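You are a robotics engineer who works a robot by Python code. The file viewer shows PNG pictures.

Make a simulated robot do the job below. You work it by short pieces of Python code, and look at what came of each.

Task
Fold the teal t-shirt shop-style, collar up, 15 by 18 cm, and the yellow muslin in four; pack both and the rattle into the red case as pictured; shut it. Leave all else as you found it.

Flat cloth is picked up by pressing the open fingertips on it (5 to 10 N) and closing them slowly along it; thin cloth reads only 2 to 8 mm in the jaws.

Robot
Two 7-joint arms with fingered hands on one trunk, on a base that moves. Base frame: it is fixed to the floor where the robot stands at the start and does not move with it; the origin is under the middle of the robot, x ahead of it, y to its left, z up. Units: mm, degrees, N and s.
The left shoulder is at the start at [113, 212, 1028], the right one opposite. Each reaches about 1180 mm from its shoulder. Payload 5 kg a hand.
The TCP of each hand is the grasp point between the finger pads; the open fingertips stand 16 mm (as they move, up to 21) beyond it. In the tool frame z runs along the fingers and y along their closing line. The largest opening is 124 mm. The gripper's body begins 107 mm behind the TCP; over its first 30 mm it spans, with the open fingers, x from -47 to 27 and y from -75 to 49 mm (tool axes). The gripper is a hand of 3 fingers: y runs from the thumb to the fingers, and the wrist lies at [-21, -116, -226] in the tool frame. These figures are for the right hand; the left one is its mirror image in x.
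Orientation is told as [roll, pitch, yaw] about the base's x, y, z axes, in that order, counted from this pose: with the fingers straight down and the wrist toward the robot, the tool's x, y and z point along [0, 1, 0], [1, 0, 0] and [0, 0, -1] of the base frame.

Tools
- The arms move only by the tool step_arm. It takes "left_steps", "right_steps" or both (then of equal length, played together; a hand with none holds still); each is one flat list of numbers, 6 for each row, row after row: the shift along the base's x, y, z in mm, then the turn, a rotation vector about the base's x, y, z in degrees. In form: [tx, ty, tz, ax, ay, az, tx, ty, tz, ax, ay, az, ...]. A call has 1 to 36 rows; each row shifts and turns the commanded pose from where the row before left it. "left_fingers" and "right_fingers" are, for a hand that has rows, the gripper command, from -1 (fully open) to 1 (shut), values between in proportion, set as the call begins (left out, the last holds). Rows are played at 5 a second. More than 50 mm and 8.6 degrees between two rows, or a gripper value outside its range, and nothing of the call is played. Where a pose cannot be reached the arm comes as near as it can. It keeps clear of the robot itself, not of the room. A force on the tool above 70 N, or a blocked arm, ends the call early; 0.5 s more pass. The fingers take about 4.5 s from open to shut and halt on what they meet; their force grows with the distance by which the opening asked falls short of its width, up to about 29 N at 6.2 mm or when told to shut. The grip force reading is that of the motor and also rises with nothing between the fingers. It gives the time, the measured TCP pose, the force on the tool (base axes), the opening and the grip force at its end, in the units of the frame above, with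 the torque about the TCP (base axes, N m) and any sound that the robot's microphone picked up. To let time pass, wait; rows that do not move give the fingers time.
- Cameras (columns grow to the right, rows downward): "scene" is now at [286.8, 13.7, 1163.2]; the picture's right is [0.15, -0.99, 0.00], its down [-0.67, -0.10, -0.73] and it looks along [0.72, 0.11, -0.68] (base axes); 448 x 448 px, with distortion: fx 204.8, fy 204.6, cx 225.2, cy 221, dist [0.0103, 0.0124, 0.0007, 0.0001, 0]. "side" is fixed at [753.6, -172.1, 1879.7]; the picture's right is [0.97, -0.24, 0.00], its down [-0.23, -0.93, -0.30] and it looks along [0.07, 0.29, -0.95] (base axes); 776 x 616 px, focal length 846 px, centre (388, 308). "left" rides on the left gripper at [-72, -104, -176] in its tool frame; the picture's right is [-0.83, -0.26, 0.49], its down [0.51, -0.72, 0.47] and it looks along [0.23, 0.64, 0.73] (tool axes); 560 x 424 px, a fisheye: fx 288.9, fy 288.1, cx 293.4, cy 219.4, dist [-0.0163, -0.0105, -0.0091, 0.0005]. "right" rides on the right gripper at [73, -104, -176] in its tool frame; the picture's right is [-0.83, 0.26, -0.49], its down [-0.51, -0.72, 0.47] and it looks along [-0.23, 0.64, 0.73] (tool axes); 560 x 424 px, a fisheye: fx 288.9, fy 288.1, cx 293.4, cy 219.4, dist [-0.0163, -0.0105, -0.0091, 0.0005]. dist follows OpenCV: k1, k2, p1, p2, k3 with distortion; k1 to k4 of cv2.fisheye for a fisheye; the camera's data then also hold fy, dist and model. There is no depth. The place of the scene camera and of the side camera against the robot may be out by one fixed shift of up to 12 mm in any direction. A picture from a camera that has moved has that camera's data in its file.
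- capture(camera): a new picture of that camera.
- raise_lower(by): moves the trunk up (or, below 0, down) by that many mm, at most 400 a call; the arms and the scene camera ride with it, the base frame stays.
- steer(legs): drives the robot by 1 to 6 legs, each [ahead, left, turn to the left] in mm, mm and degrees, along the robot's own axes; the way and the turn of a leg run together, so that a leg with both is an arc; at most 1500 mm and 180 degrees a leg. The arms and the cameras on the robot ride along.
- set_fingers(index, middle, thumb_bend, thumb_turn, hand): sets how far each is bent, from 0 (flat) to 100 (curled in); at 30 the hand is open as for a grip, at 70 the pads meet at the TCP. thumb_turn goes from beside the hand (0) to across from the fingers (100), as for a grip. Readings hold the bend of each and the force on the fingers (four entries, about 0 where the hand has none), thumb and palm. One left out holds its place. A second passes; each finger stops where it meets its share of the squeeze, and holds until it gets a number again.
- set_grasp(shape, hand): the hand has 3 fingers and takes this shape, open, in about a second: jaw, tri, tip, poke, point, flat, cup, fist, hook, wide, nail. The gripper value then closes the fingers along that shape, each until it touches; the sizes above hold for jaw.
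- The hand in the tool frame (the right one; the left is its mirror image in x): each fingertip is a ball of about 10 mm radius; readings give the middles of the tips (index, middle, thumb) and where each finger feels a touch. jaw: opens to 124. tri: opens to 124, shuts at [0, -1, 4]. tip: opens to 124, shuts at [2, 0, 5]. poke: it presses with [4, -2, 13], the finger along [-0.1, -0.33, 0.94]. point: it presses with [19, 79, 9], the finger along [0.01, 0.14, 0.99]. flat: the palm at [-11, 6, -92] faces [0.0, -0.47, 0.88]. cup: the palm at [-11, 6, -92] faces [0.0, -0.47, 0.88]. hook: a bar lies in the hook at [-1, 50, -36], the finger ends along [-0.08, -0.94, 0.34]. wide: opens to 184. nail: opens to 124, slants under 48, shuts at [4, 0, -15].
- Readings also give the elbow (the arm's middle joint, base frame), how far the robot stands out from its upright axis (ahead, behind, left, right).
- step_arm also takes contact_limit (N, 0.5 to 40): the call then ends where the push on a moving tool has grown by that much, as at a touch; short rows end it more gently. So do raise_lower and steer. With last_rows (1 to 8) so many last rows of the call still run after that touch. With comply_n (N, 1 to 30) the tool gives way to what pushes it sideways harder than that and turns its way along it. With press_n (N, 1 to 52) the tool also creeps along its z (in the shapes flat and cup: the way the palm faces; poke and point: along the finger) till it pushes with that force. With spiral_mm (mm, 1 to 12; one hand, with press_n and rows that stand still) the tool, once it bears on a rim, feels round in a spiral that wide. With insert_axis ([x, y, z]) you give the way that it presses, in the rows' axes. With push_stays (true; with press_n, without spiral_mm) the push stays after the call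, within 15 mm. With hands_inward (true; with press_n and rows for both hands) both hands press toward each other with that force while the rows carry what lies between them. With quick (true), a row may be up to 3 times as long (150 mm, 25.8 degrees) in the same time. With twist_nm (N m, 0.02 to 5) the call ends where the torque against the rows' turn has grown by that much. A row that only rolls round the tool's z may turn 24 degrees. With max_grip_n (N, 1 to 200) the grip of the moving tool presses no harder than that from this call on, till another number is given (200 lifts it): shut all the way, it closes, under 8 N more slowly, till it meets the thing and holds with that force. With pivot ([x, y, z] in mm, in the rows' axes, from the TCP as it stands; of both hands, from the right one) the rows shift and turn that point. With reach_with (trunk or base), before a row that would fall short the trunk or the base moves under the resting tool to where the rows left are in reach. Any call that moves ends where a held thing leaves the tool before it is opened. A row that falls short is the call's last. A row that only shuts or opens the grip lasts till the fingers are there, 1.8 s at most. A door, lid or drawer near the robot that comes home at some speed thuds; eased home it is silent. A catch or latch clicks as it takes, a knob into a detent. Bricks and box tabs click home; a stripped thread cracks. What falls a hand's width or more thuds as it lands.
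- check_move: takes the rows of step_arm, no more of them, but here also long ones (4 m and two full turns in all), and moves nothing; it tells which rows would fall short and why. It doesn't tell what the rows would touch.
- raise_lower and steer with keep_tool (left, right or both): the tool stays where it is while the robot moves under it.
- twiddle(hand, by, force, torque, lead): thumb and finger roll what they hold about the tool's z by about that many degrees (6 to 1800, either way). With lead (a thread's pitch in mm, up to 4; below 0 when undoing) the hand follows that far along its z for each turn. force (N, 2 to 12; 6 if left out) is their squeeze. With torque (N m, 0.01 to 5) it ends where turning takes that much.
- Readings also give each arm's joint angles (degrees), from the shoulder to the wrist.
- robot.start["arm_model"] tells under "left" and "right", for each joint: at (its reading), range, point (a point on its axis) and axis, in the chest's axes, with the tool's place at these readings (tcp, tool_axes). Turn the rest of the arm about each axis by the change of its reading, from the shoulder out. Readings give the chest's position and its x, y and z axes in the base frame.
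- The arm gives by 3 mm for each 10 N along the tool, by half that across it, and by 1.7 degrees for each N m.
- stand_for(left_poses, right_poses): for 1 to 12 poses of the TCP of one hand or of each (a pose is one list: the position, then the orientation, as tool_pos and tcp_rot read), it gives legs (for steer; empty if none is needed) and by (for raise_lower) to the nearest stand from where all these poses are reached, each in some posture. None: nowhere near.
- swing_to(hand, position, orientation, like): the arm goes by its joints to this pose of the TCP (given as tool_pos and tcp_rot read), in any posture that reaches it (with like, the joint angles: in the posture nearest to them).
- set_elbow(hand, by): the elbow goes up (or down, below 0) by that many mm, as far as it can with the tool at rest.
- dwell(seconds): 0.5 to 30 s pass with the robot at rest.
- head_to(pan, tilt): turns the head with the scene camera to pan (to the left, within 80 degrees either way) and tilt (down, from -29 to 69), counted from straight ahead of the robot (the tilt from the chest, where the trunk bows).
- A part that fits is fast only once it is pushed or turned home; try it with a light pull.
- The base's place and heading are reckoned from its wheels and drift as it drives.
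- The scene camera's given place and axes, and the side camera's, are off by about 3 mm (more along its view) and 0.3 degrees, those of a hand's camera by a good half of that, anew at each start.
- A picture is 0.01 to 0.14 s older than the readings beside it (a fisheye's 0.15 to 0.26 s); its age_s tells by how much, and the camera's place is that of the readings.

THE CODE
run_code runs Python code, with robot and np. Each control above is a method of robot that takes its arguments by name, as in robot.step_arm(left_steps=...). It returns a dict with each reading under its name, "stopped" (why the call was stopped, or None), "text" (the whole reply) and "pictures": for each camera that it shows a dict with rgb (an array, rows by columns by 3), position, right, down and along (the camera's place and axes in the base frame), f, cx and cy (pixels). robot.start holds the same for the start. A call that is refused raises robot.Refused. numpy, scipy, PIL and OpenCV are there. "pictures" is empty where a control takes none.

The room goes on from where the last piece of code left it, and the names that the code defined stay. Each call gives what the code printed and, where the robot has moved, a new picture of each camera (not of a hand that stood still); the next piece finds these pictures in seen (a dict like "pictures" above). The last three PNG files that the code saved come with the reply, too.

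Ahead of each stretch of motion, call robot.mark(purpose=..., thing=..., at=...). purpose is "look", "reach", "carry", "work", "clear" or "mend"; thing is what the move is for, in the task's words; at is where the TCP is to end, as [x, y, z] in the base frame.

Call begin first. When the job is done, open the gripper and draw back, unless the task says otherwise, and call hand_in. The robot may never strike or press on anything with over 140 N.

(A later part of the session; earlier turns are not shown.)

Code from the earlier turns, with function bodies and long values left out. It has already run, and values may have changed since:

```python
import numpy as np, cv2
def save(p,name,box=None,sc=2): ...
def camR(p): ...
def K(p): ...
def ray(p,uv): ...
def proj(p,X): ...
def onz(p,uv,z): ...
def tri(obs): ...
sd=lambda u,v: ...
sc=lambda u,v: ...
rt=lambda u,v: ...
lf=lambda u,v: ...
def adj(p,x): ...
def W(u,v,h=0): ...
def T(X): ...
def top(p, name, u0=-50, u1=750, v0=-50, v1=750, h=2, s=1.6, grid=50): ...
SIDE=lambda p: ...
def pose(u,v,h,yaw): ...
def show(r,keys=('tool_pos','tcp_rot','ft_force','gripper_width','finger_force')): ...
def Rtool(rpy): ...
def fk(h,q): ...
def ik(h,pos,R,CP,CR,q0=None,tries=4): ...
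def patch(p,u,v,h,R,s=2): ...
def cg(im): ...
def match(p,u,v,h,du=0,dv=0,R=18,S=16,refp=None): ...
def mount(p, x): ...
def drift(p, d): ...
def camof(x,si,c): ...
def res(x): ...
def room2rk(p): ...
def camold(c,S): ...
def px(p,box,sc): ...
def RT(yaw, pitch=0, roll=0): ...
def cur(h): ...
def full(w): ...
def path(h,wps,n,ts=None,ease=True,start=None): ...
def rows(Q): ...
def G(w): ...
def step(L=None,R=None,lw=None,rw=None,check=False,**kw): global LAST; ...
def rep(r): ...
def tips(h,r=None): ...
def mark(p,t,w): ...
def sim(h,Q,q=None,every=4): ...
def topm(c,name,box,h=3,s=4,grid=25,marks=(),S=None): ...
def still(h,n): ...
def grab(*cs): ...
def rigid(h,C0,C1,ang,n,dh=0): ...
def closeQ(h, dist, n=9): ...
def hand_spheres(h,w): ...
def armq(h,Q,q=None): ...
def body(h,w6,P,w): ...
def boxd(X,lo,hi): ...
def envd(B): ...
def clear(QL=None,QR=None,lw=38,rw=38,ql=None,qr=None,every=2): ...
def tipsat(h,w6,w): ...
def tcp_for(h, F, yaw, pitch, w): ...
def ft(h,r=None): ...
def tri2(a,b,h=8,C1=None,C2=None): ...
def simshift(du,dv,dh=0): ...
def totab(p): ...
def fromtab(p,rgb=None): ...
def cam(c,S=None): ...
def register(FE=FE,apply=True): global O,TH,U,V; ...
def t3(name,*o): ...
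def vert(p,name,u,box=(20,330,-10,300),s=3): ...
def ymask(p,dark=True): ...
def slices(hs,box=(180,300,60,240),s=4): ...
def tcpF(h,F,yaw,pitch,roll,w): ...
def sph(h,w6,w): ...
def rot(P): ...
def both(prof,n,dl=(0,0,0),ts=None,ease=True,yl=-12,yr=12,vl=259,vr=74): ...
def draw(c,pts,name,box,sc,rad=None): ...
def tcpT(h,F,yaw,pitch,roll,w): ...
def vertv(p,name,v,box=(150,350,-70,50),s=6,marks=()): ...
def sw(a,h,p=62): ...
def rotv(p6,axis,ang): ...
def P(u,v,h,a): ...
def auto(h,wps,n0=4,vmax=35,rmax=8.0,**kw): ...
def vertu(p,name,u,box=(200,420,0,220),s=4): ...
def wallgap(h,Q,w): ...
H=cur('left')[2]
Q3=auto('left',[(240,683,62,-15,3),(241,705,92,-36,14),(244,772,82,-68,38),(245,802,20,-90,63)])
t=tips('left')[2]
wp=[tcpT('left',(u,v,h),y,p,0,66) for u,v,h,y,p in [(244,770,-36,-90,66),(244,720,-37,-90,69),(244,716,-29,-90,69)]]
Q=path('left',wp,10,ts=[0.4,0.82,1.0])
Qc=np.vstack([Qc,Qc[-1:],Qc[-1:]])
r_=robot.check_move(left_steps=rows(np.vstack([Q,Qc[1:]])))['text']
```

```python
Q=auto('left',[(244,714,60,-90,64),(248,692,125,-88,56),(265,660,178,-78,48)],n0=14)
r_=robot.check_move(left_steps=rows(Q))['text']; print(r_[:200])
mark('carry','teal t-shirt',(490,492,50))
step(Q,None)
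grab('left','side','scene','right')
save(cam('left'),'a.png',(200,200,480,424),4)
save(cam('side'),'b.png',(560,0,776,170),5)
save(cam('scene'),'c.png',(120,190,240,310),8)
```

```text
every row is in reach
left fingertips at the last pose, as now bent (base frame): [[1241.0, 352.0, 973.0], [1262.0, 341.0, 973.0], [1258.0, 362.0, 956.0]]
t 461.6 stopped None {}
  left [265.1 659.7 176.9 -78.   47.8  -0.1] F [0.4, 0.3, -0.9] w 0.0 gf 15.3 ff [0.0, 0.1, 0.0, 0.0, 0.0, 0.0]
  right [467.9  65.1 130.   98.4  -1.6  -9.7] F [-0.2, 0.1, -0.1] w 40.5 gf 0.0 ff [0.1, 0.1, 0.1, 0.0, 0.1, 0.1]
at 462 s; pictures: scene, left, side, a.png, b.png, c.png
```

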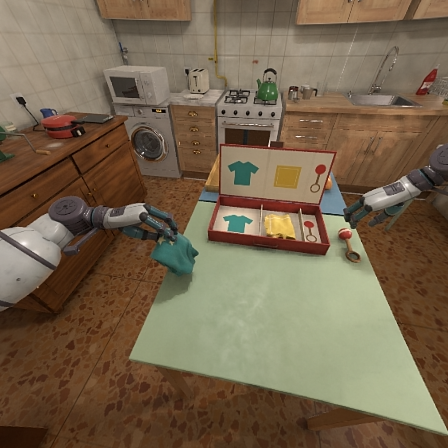

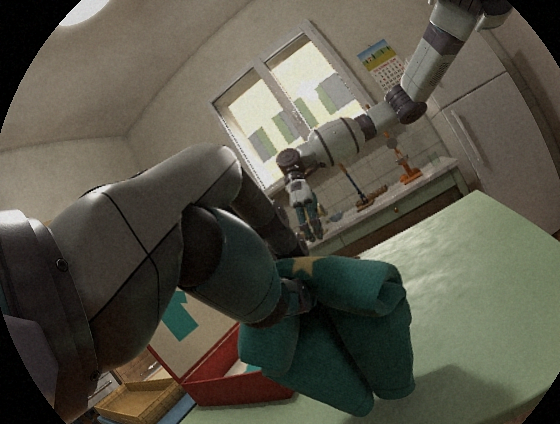

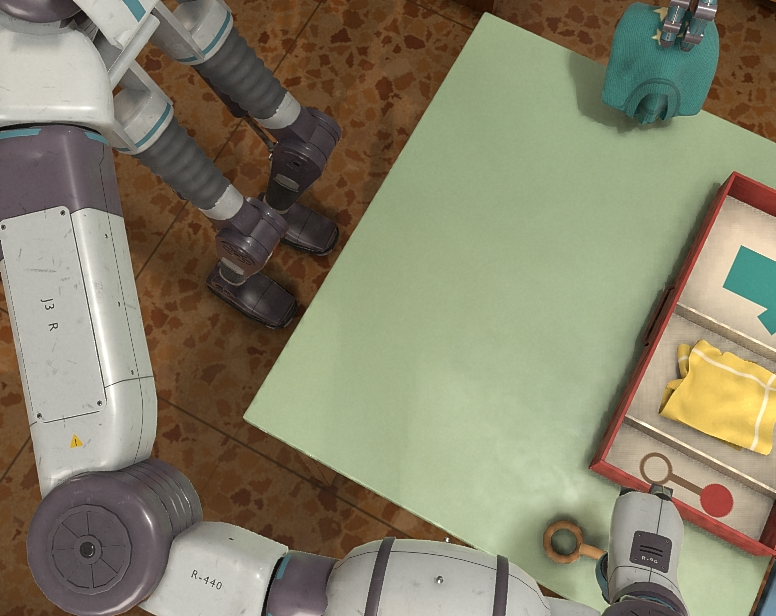

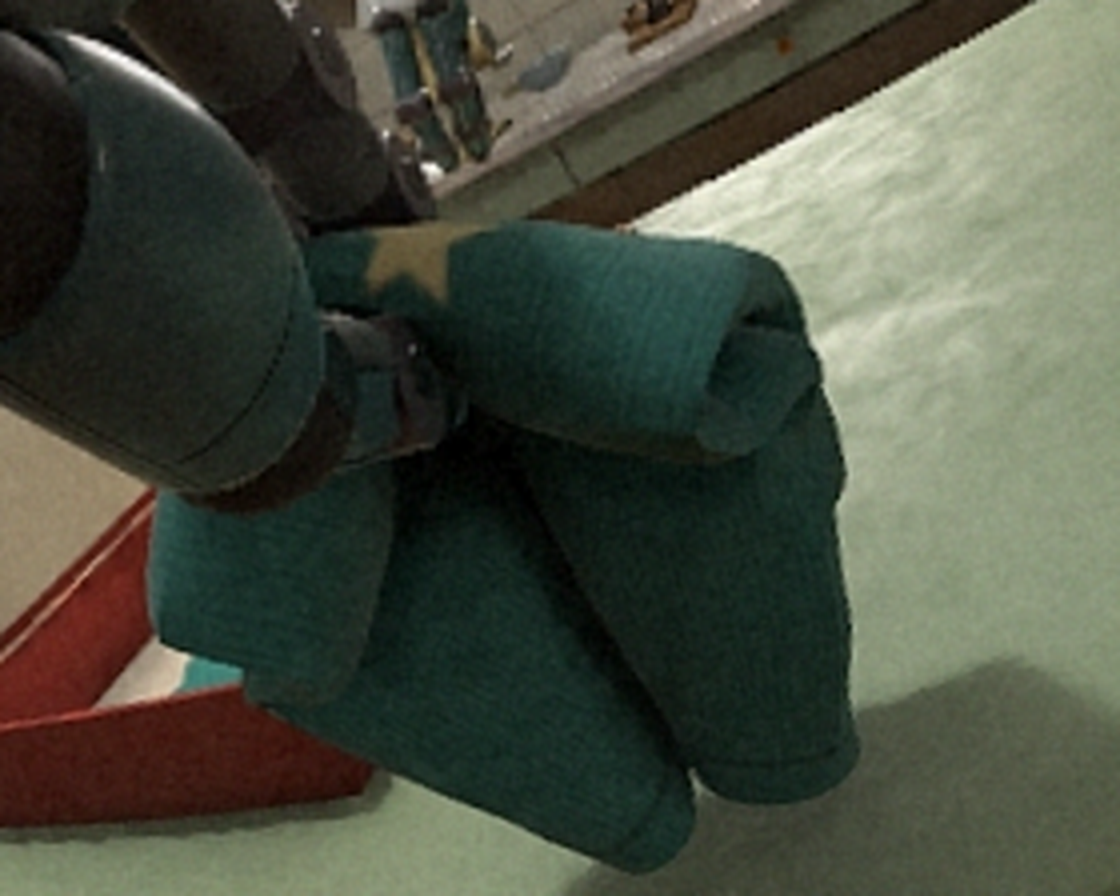

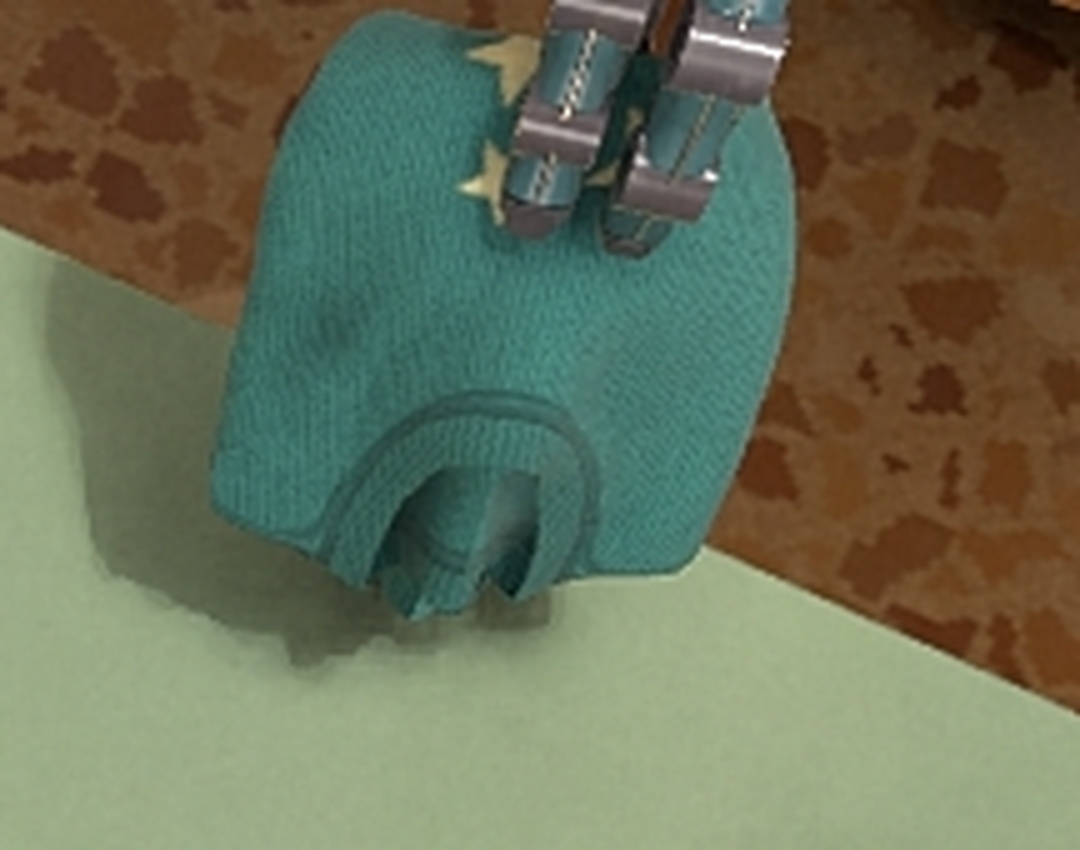

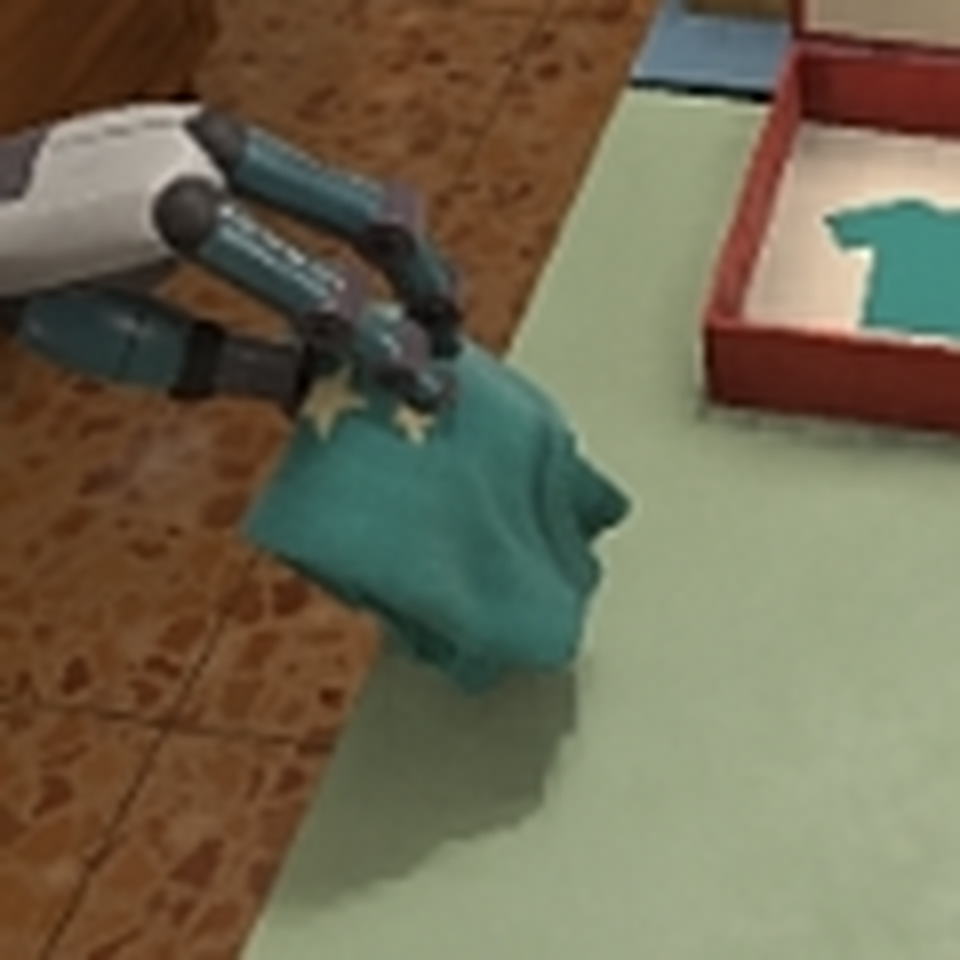

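```python
l=px(cam('left'),(200,200,480,424),4); s=px(cam('scene'),(120,190,240,310),8); d=px(cam('side'),(560,0,776,170),5)
c=cur('left'); a=np.radians(c[3]); f=np.array([np.cos(a),np.sin(a),0]); lf=np.array([-np.sin(a),np.cos(a),0])
def rel(name,*o):
    X,e=tri(list(o)); x=T(X)-c[:3]; print(name,'fwd %.0f left %.0f up %.0f'%(x@f,x@lf,x[2]),np.round(e,1).tolist())
rel('hem corner',l(800,798),s(475,690))
rel('wing',l(725,455),s(248,535))
rel('shoulder near',s(572,668),d(215,500))
rel('collar pleat',s(630,505),d(430,560))
rel('star',l(408,270),s(330,405))
rel('neck',s(535,480),d(480,395))
```

```text
hem corner fwd 5 left -22 up -164 [[7.0, 0.6], [0.5, -2.1]]
wing fwd -52 left -48 up -32 [[-2.0, -0.2], [-0.1, 0.4]]
shoulder near fwd 52 left -58 up -104 [[-0.4, -0.4], [-1.1, 0.9]]
collar pleat fwd 74 left -4 up -75 [[-0.5, -0.5], [-1.5, 1.3]]
star fwd -22 left -17 up 6 [[4.3, 0.9], [-0.1, -1.0]]
neck fwd 38 left -5 up -54 [[-0.9, -1.0], [-2.6, 2.4]]
at 462 s; pictures: none, as the robot has not moved
```

```python
Q=auto('left',[(325,625,228,-58,30),(465,535,242,-20,5),(565,492,215,0,-10)],n0=20)
print(len(Q)); clear(Q,None,0,40)
r_=robot.check_move(left_steps=rows(Q))['text']; print(r_[:200])
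if 'every row' in r_:
    mark('carry','teal t-shirt',(480,492,50))
    step(Q,None)
    grab('left','side','scene','right')
    save(cam('left'),'a.png',(200,200,480,424),4)
    save(cam('right'),'b.png',(280,0,560,240),4)
    save(cam('scene'),'c.png',(170,130,300,260),8)
```

```text
21
{'hands': (309, (17, 9), 20), 'Llid': (41, 7, 20)}
every row is in reach
left fingertips at the last pose, as now bent (base frame): [[1355.0, 17.0, 999.0], [1372.0, 34.0, 1000.0], [1346.0, 38.0, 1005.0]]
t 469.6 stopped None {}
  left [565.2 492.1 214.4  -0.1  -9.9   0.2] F [0.2, 0.4, -1.2] w 0.0 gf 15.0 ff [0.1, 0.0, 0.0, 0.0, 0.0, 0.0]
  right [467.9  64.8 129.6  98.4  -1.6  -9.6] F [-0.3, -0.1, -0.2] w 40.5 gf 0.0 ff [0.0, 0.0, 0.0, 0.1, 0.0, 0.0]
at 470 s; pictures: scene, left, side, a.png, b.png, c.png
```

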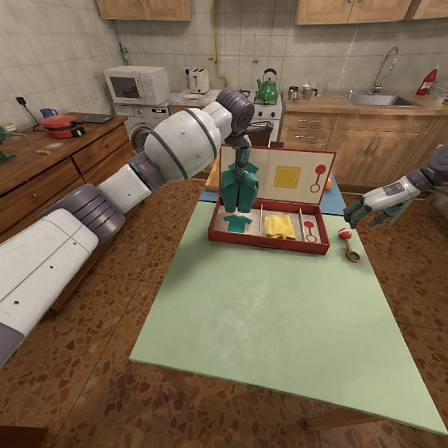

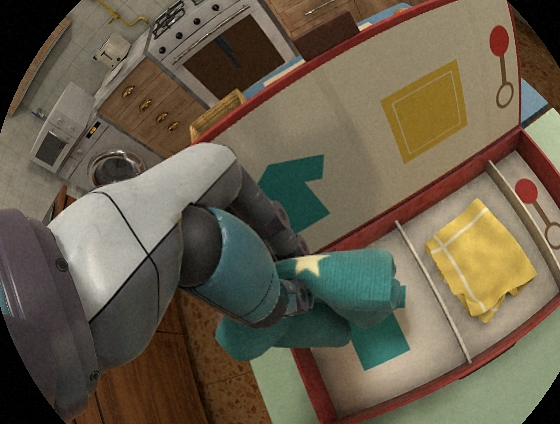

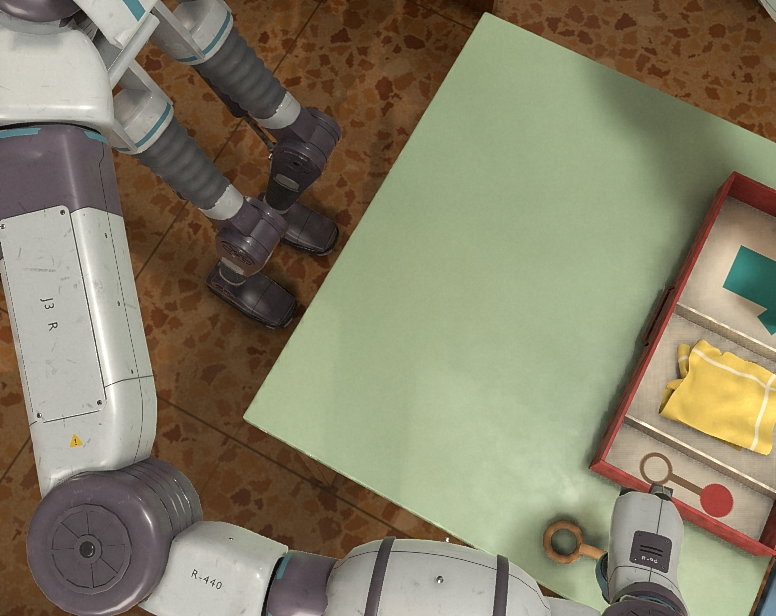

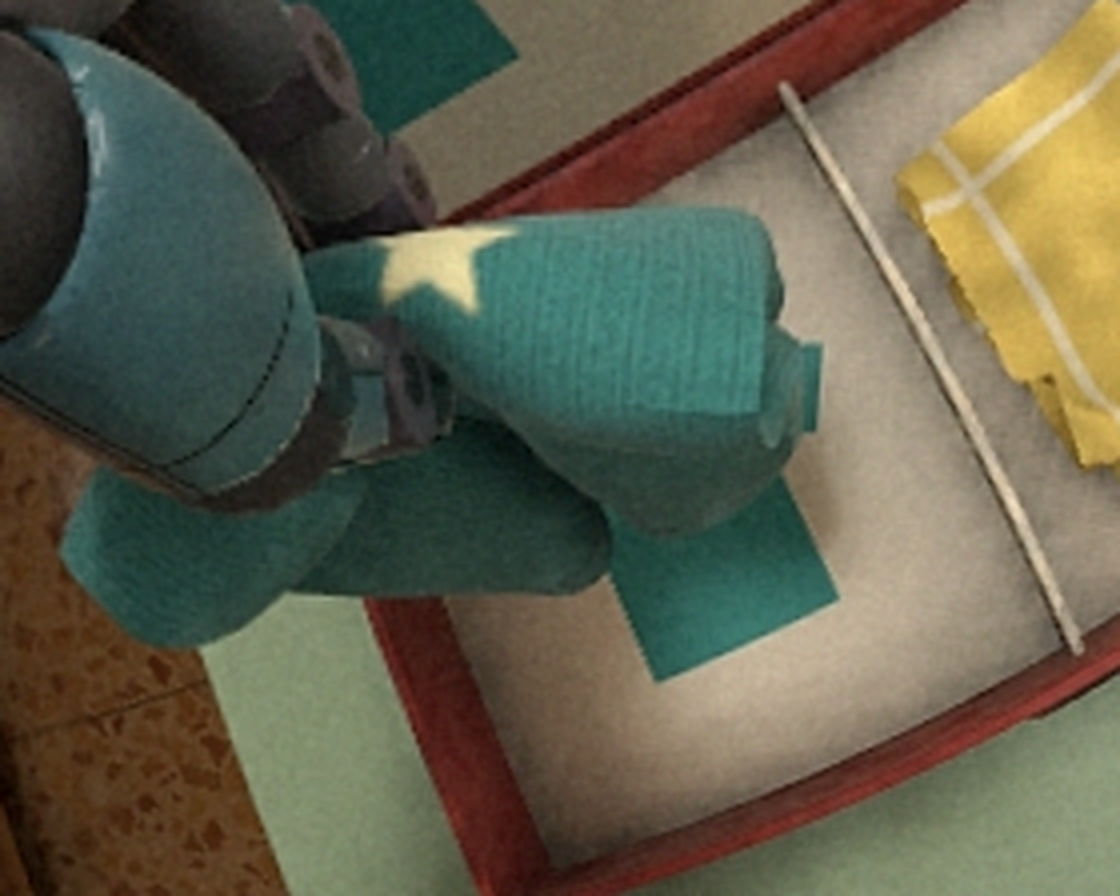

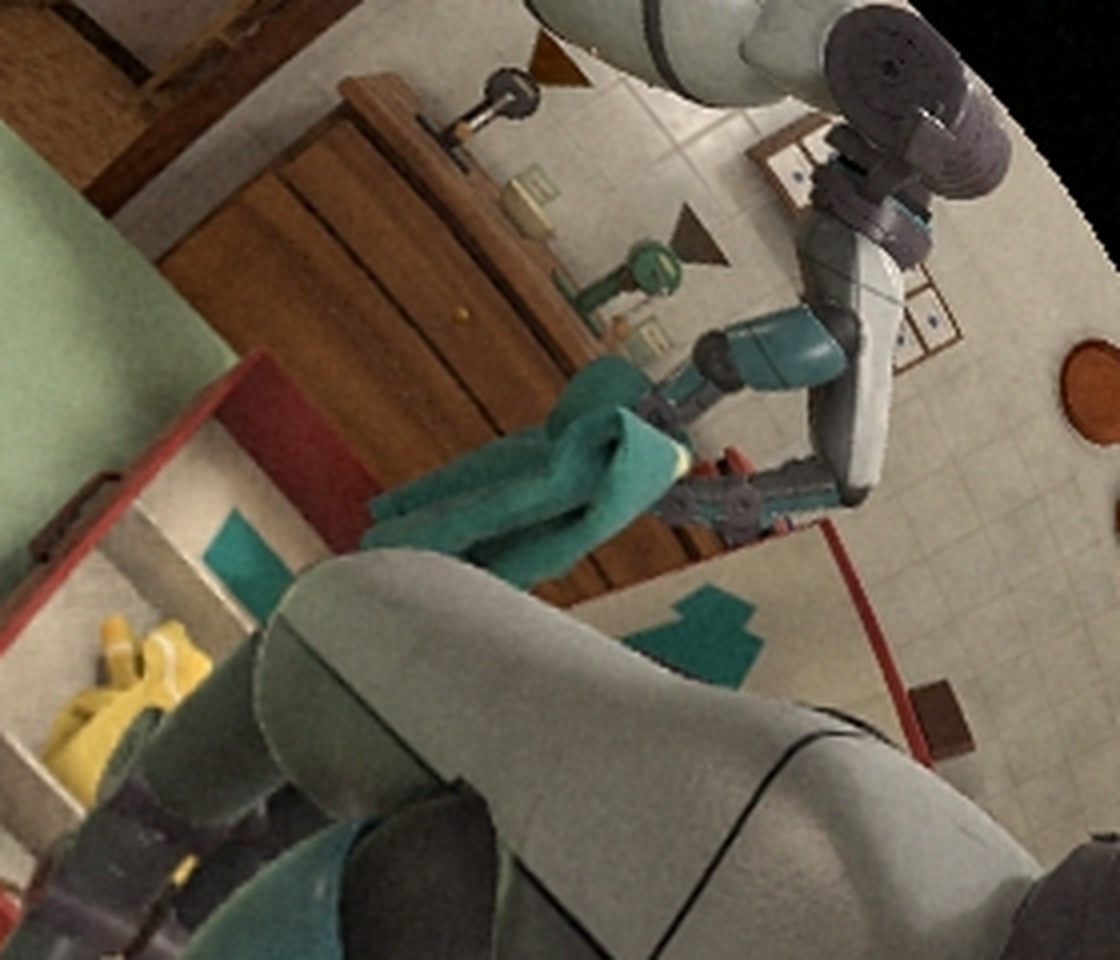

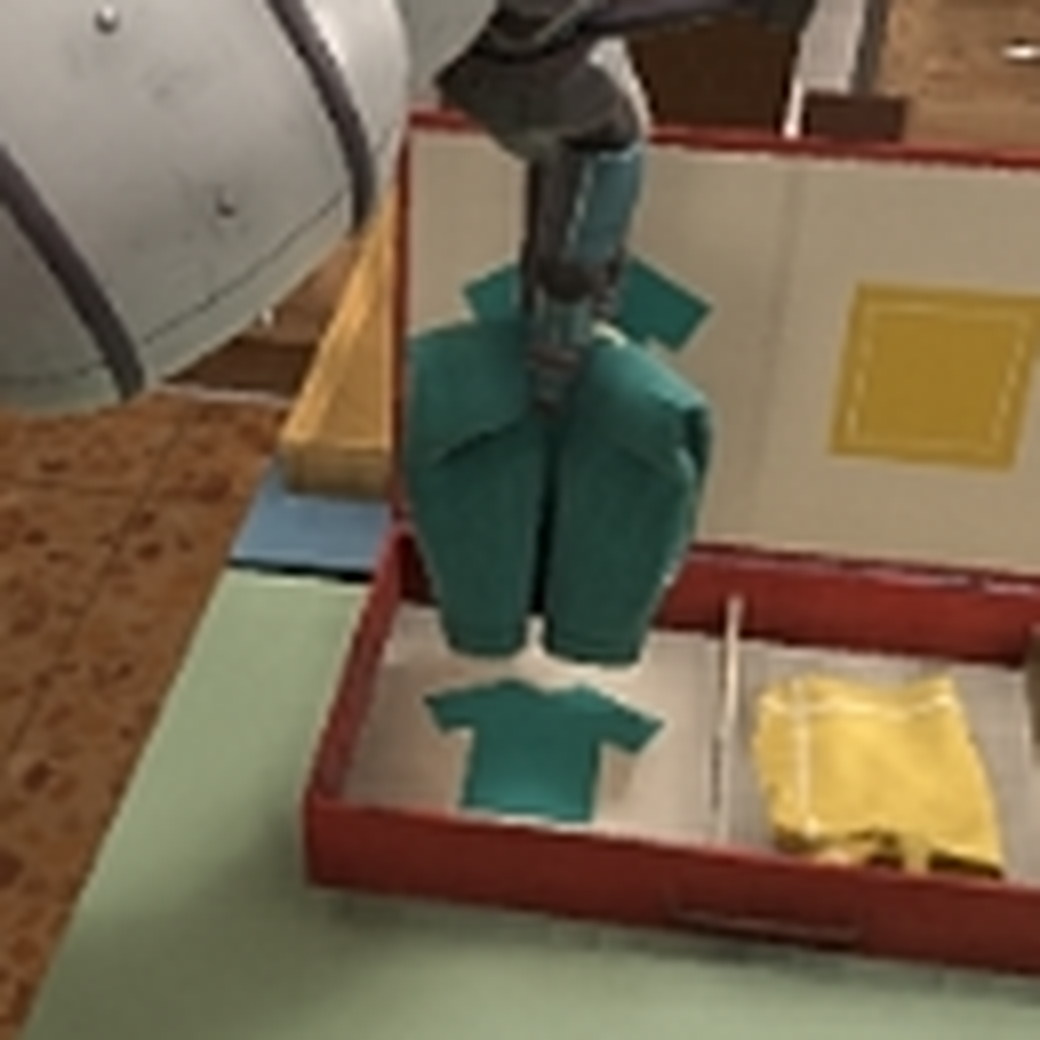

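```python
Q=auto('left',[(586,492,175,0,2),(590,492,146,0,10),(568,492,122,0,17),(535,492,97,0,23),(505,492,76,0,26)],n0=18)
print(len(Q)); clear(Q,None,0,40,every=1)
r_=robot.check_move(left_steps=rows(Q))['text']; print(r_[:200])
if 'every row' in r_:
    step(Q,None)
    grab('left','side','scene','right')
    save(cam('left'),'a.png',(180,170,480,424),4)
    save(cam('right'),'b.png',(280,40,460,200),6)
    save(cam('scene'),'c.png',(190,160,290,260),10)
```

```text
19
{'hands': (267, (17, 9), 10), 'Lwalls': (37, 12, 18), 'Llid': (21, 2, 7)}
every row is in reach
left fingertips at the last pose, as now bent (base frame): [[1313.0, 57.0, 866.0], [1330.0, 74.0, 868.0], [1307.0, 79.0, 859.0]]
t 475.3 stopped None {}
  left [504.9 492.1  76.5  -0.2  25.9   0.1] F [0.8, -0.2, -0.9] w 0.0 gf 14.7 ff [0.0, 0.0, 0.0, 0.1, 0.0, 0.0]
  right [468.   65.1 130.1  98.4  -1.6  -9.7] F [-0.4, -0.3, -0.1] w 40.5 gf 0.0 ff [0.1, 0.0, 0.0, 0.0, 0.1, 0.0]
at 476 s; pictures: scene, left, side, a.png, b.png, c.png
```

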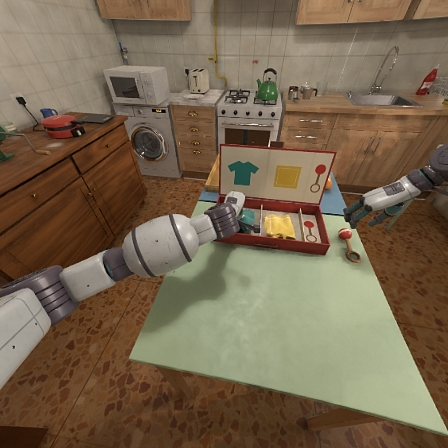

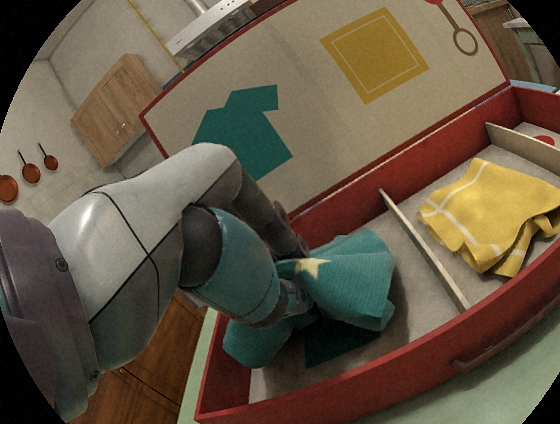

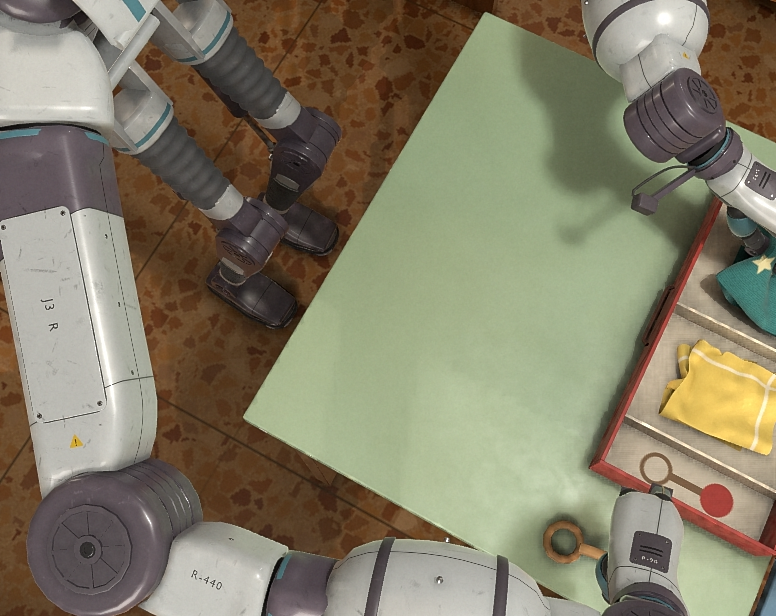

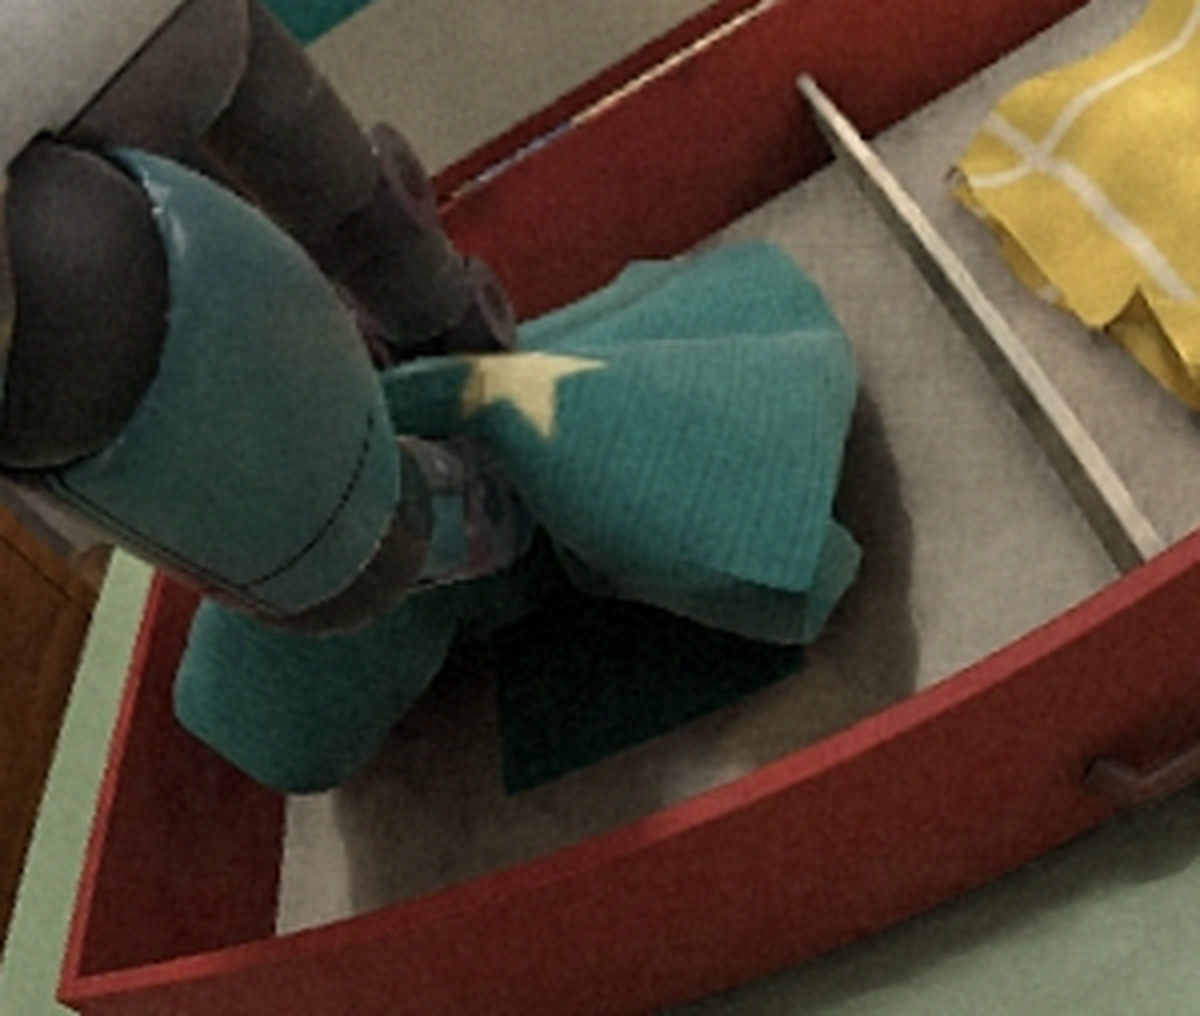

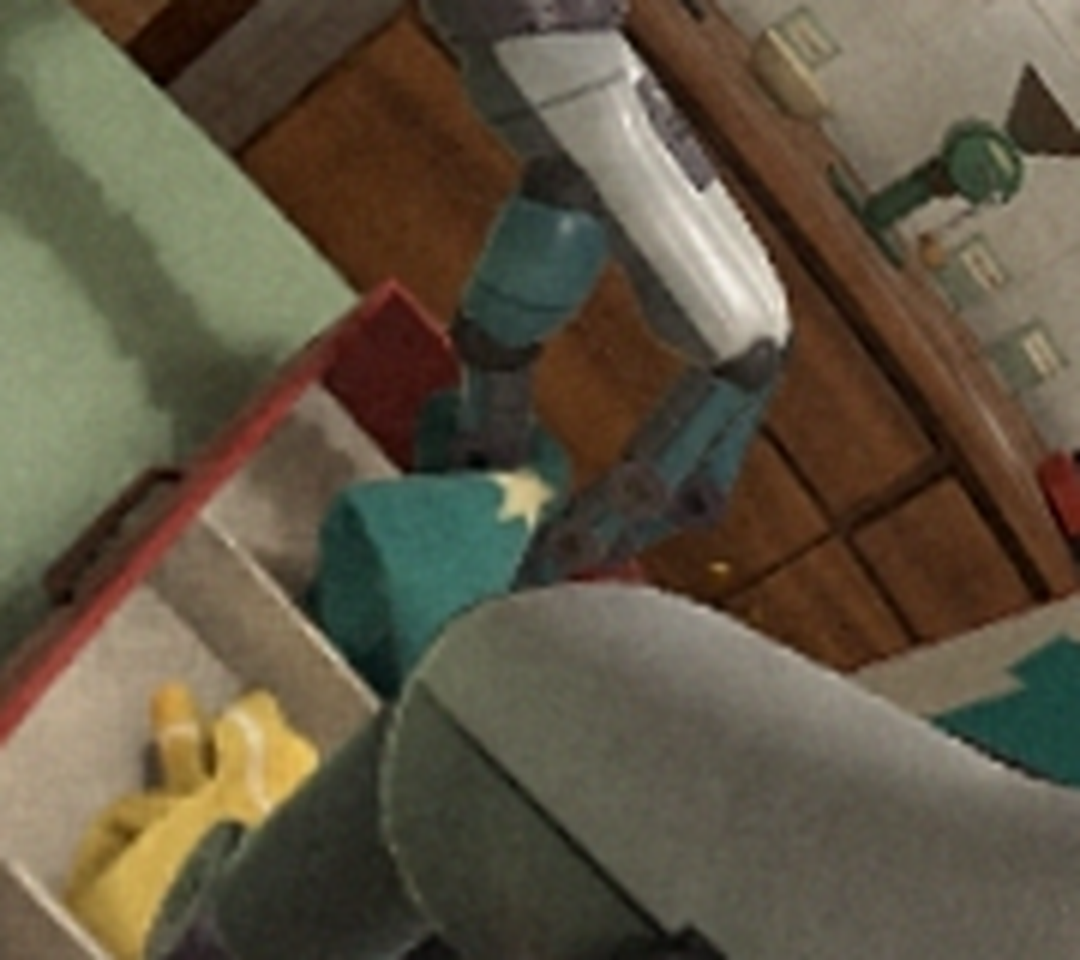

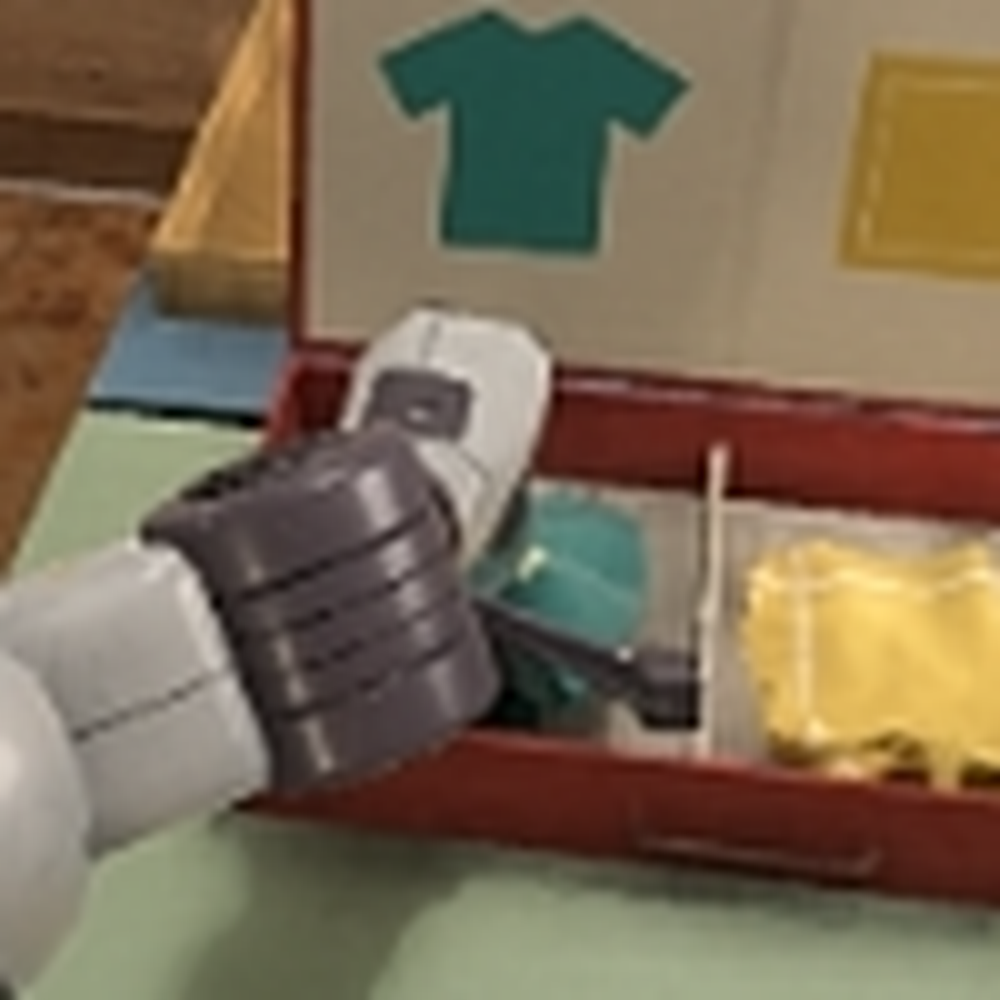

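```python
Q=path('left',[(495,474,63,0,23),(489,511,54,0,19),(486,478,47,0,15),(485,504,43,0,13),(484,492,41,0,12)],20,ts=[.18,.42,.65,.85,1],ease=False)
print(wallgap('left',Q,4)); clear(Q,None,0,40,every=1)
if wallgap('left',Q,4)>3:
    step(Q,None)
    grab('left','side','scene','right')
    save(cam('left'),'a.png',(180,170,480,424),4)
    topm('side','b.png',(400,620,380,620),h=25,s=4,grid=20)
    save(cam('scene'),'c.png',(190,160,290,260),10)
```

```text
5.9
{'hands': (262, (17, 2), 3), 'Lwalls': (13, 12, 18)}
t 479.9 stopped None {}
  left [483.8 491.9  40.4   0.2  12.2  -0.2] F [0.7, 0.1, -0.7] w 0.0 gf 15.1 ff [0.0, 0.0, 0.0, 0.0, 0.0, 0.0]
  right [468.1  64.8 129.9  98.4  -1.6  -9.7] F [-0.3, -0.1, 0.1] w 40.5 gf 0.0 ff [0.1, 0.0, 0.0, 0.0, 0.1, 0.1]
at 480 s; pictures: scene, left, side, a.png, b.png, c.png
```

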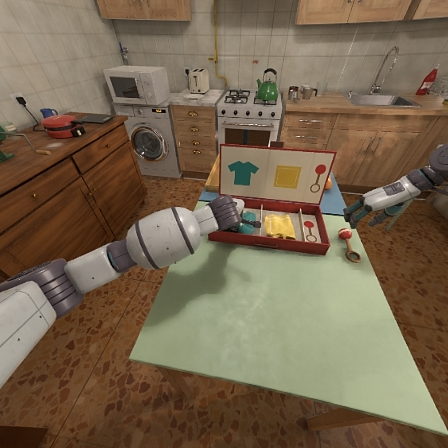

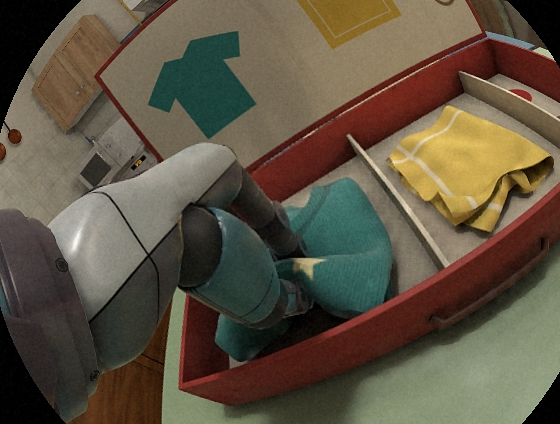

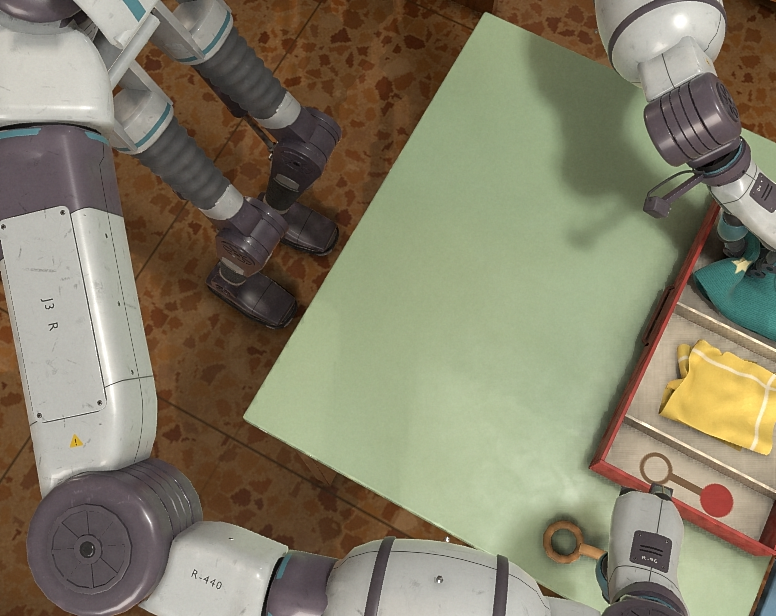

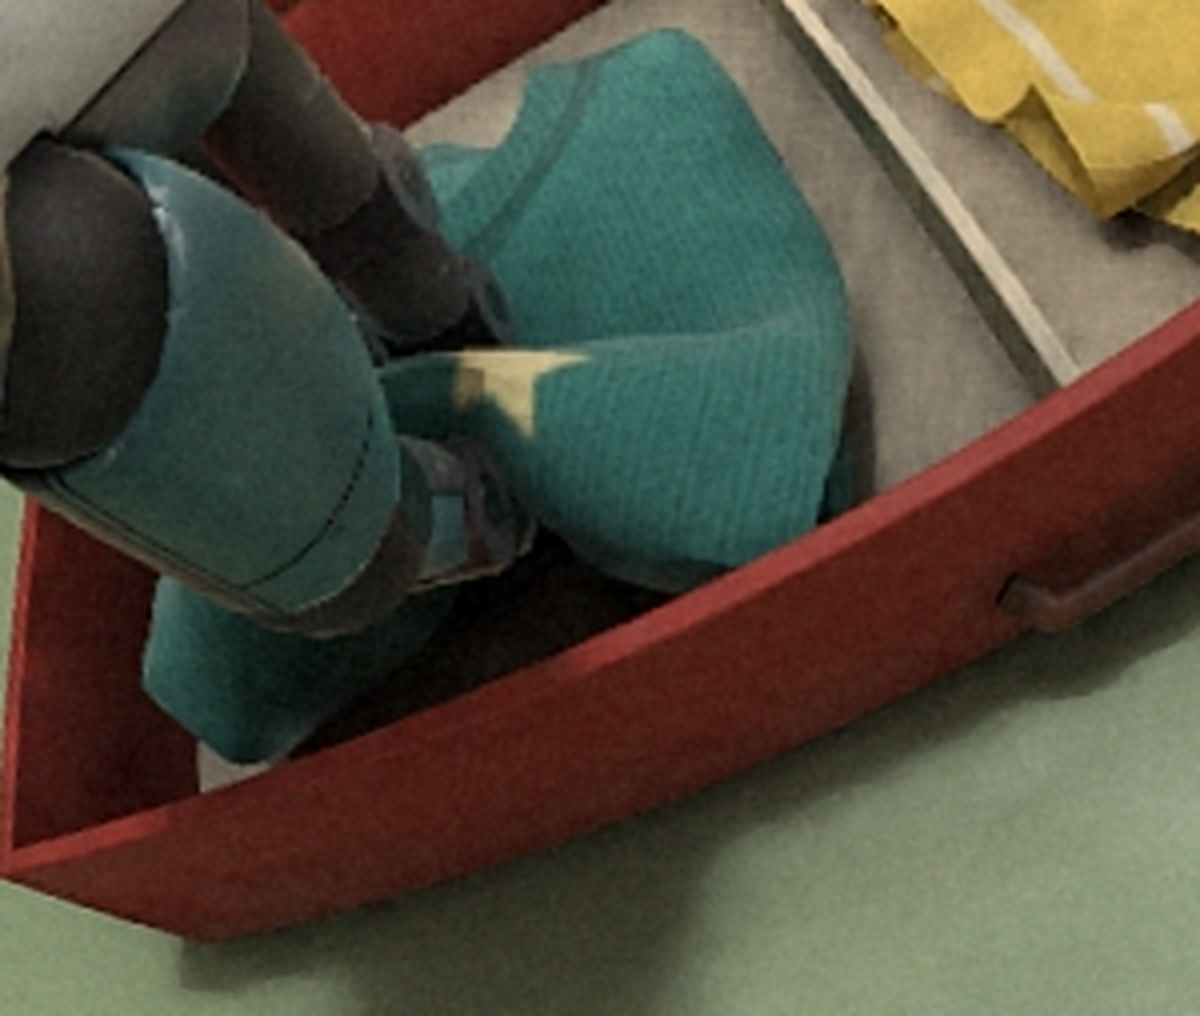

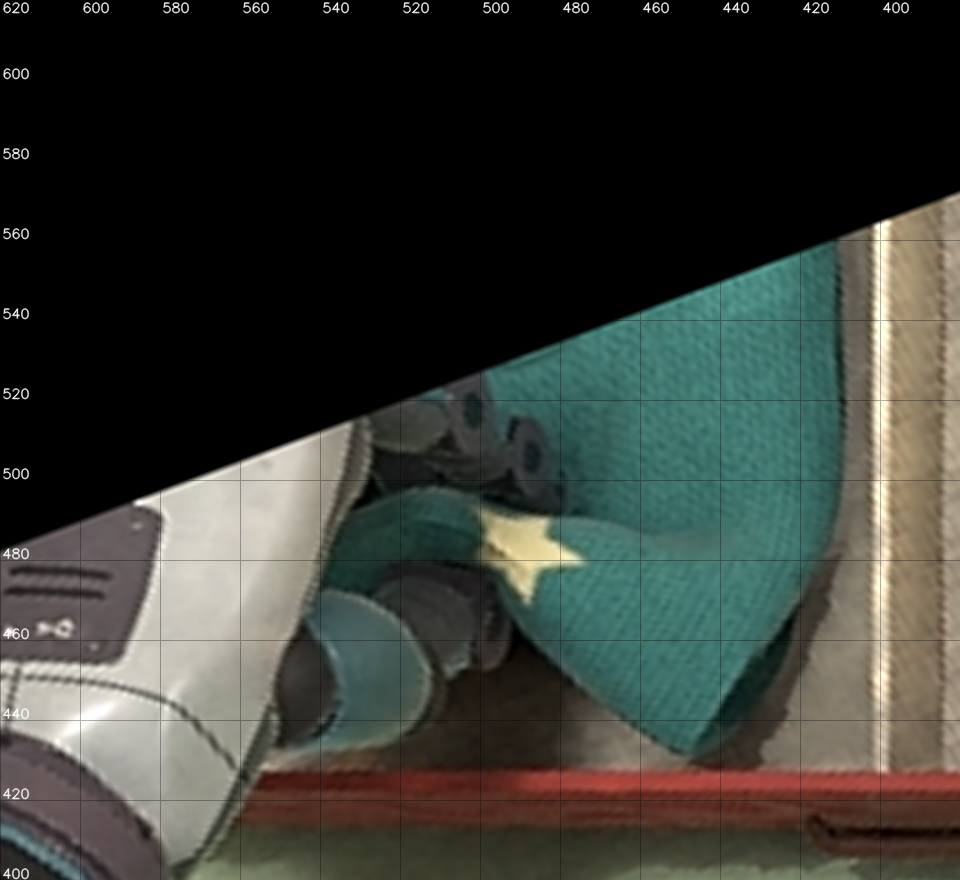

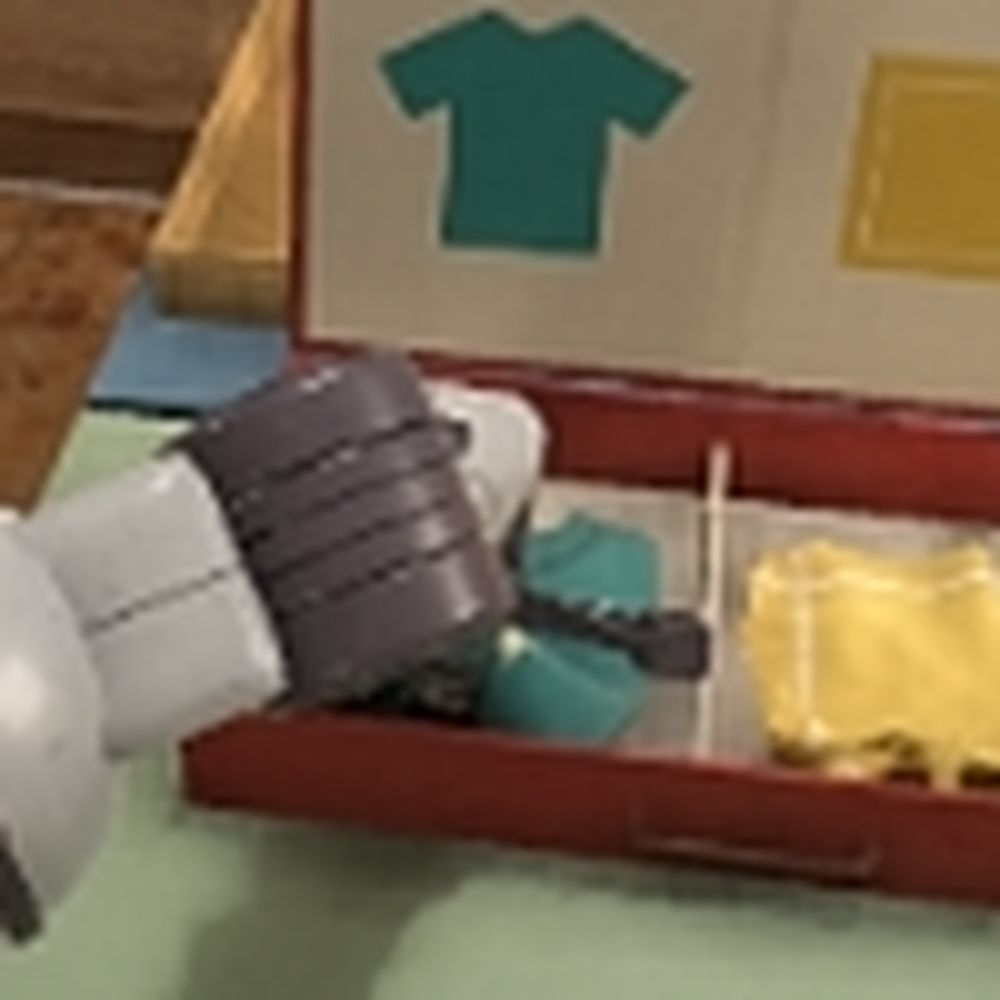

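```python
topm('left','a.png',(410,650,380,600),h=25,s=4,grid=20)
topm('scene','b.png',(410,650,380,600),h=25,s=4,grid=20)
print(T(cam('left')['position']))
Qa=path('left',[(484,492,42,0,6)],4,ease=False)
Qb=path('left',[(474,492,50,0,-4),(468,492,62,0,-6),(466,492,95,0,0),(460,492,135,0,10)],12,start=Qa[-1])
print(wallgap('left',Qa,20),[wallgap('left',[q],20) for q in Qb])
```

```text
[344.5 420.9 191. ]
0.7 [7.0, 8.4, 9.1, 9.8, 9.1, 12.7, 18.7, 26.2, 34.5, 42.5, 49.4, 55.0, 59.2]
at 480 s; pictures: a.png, b.png
```

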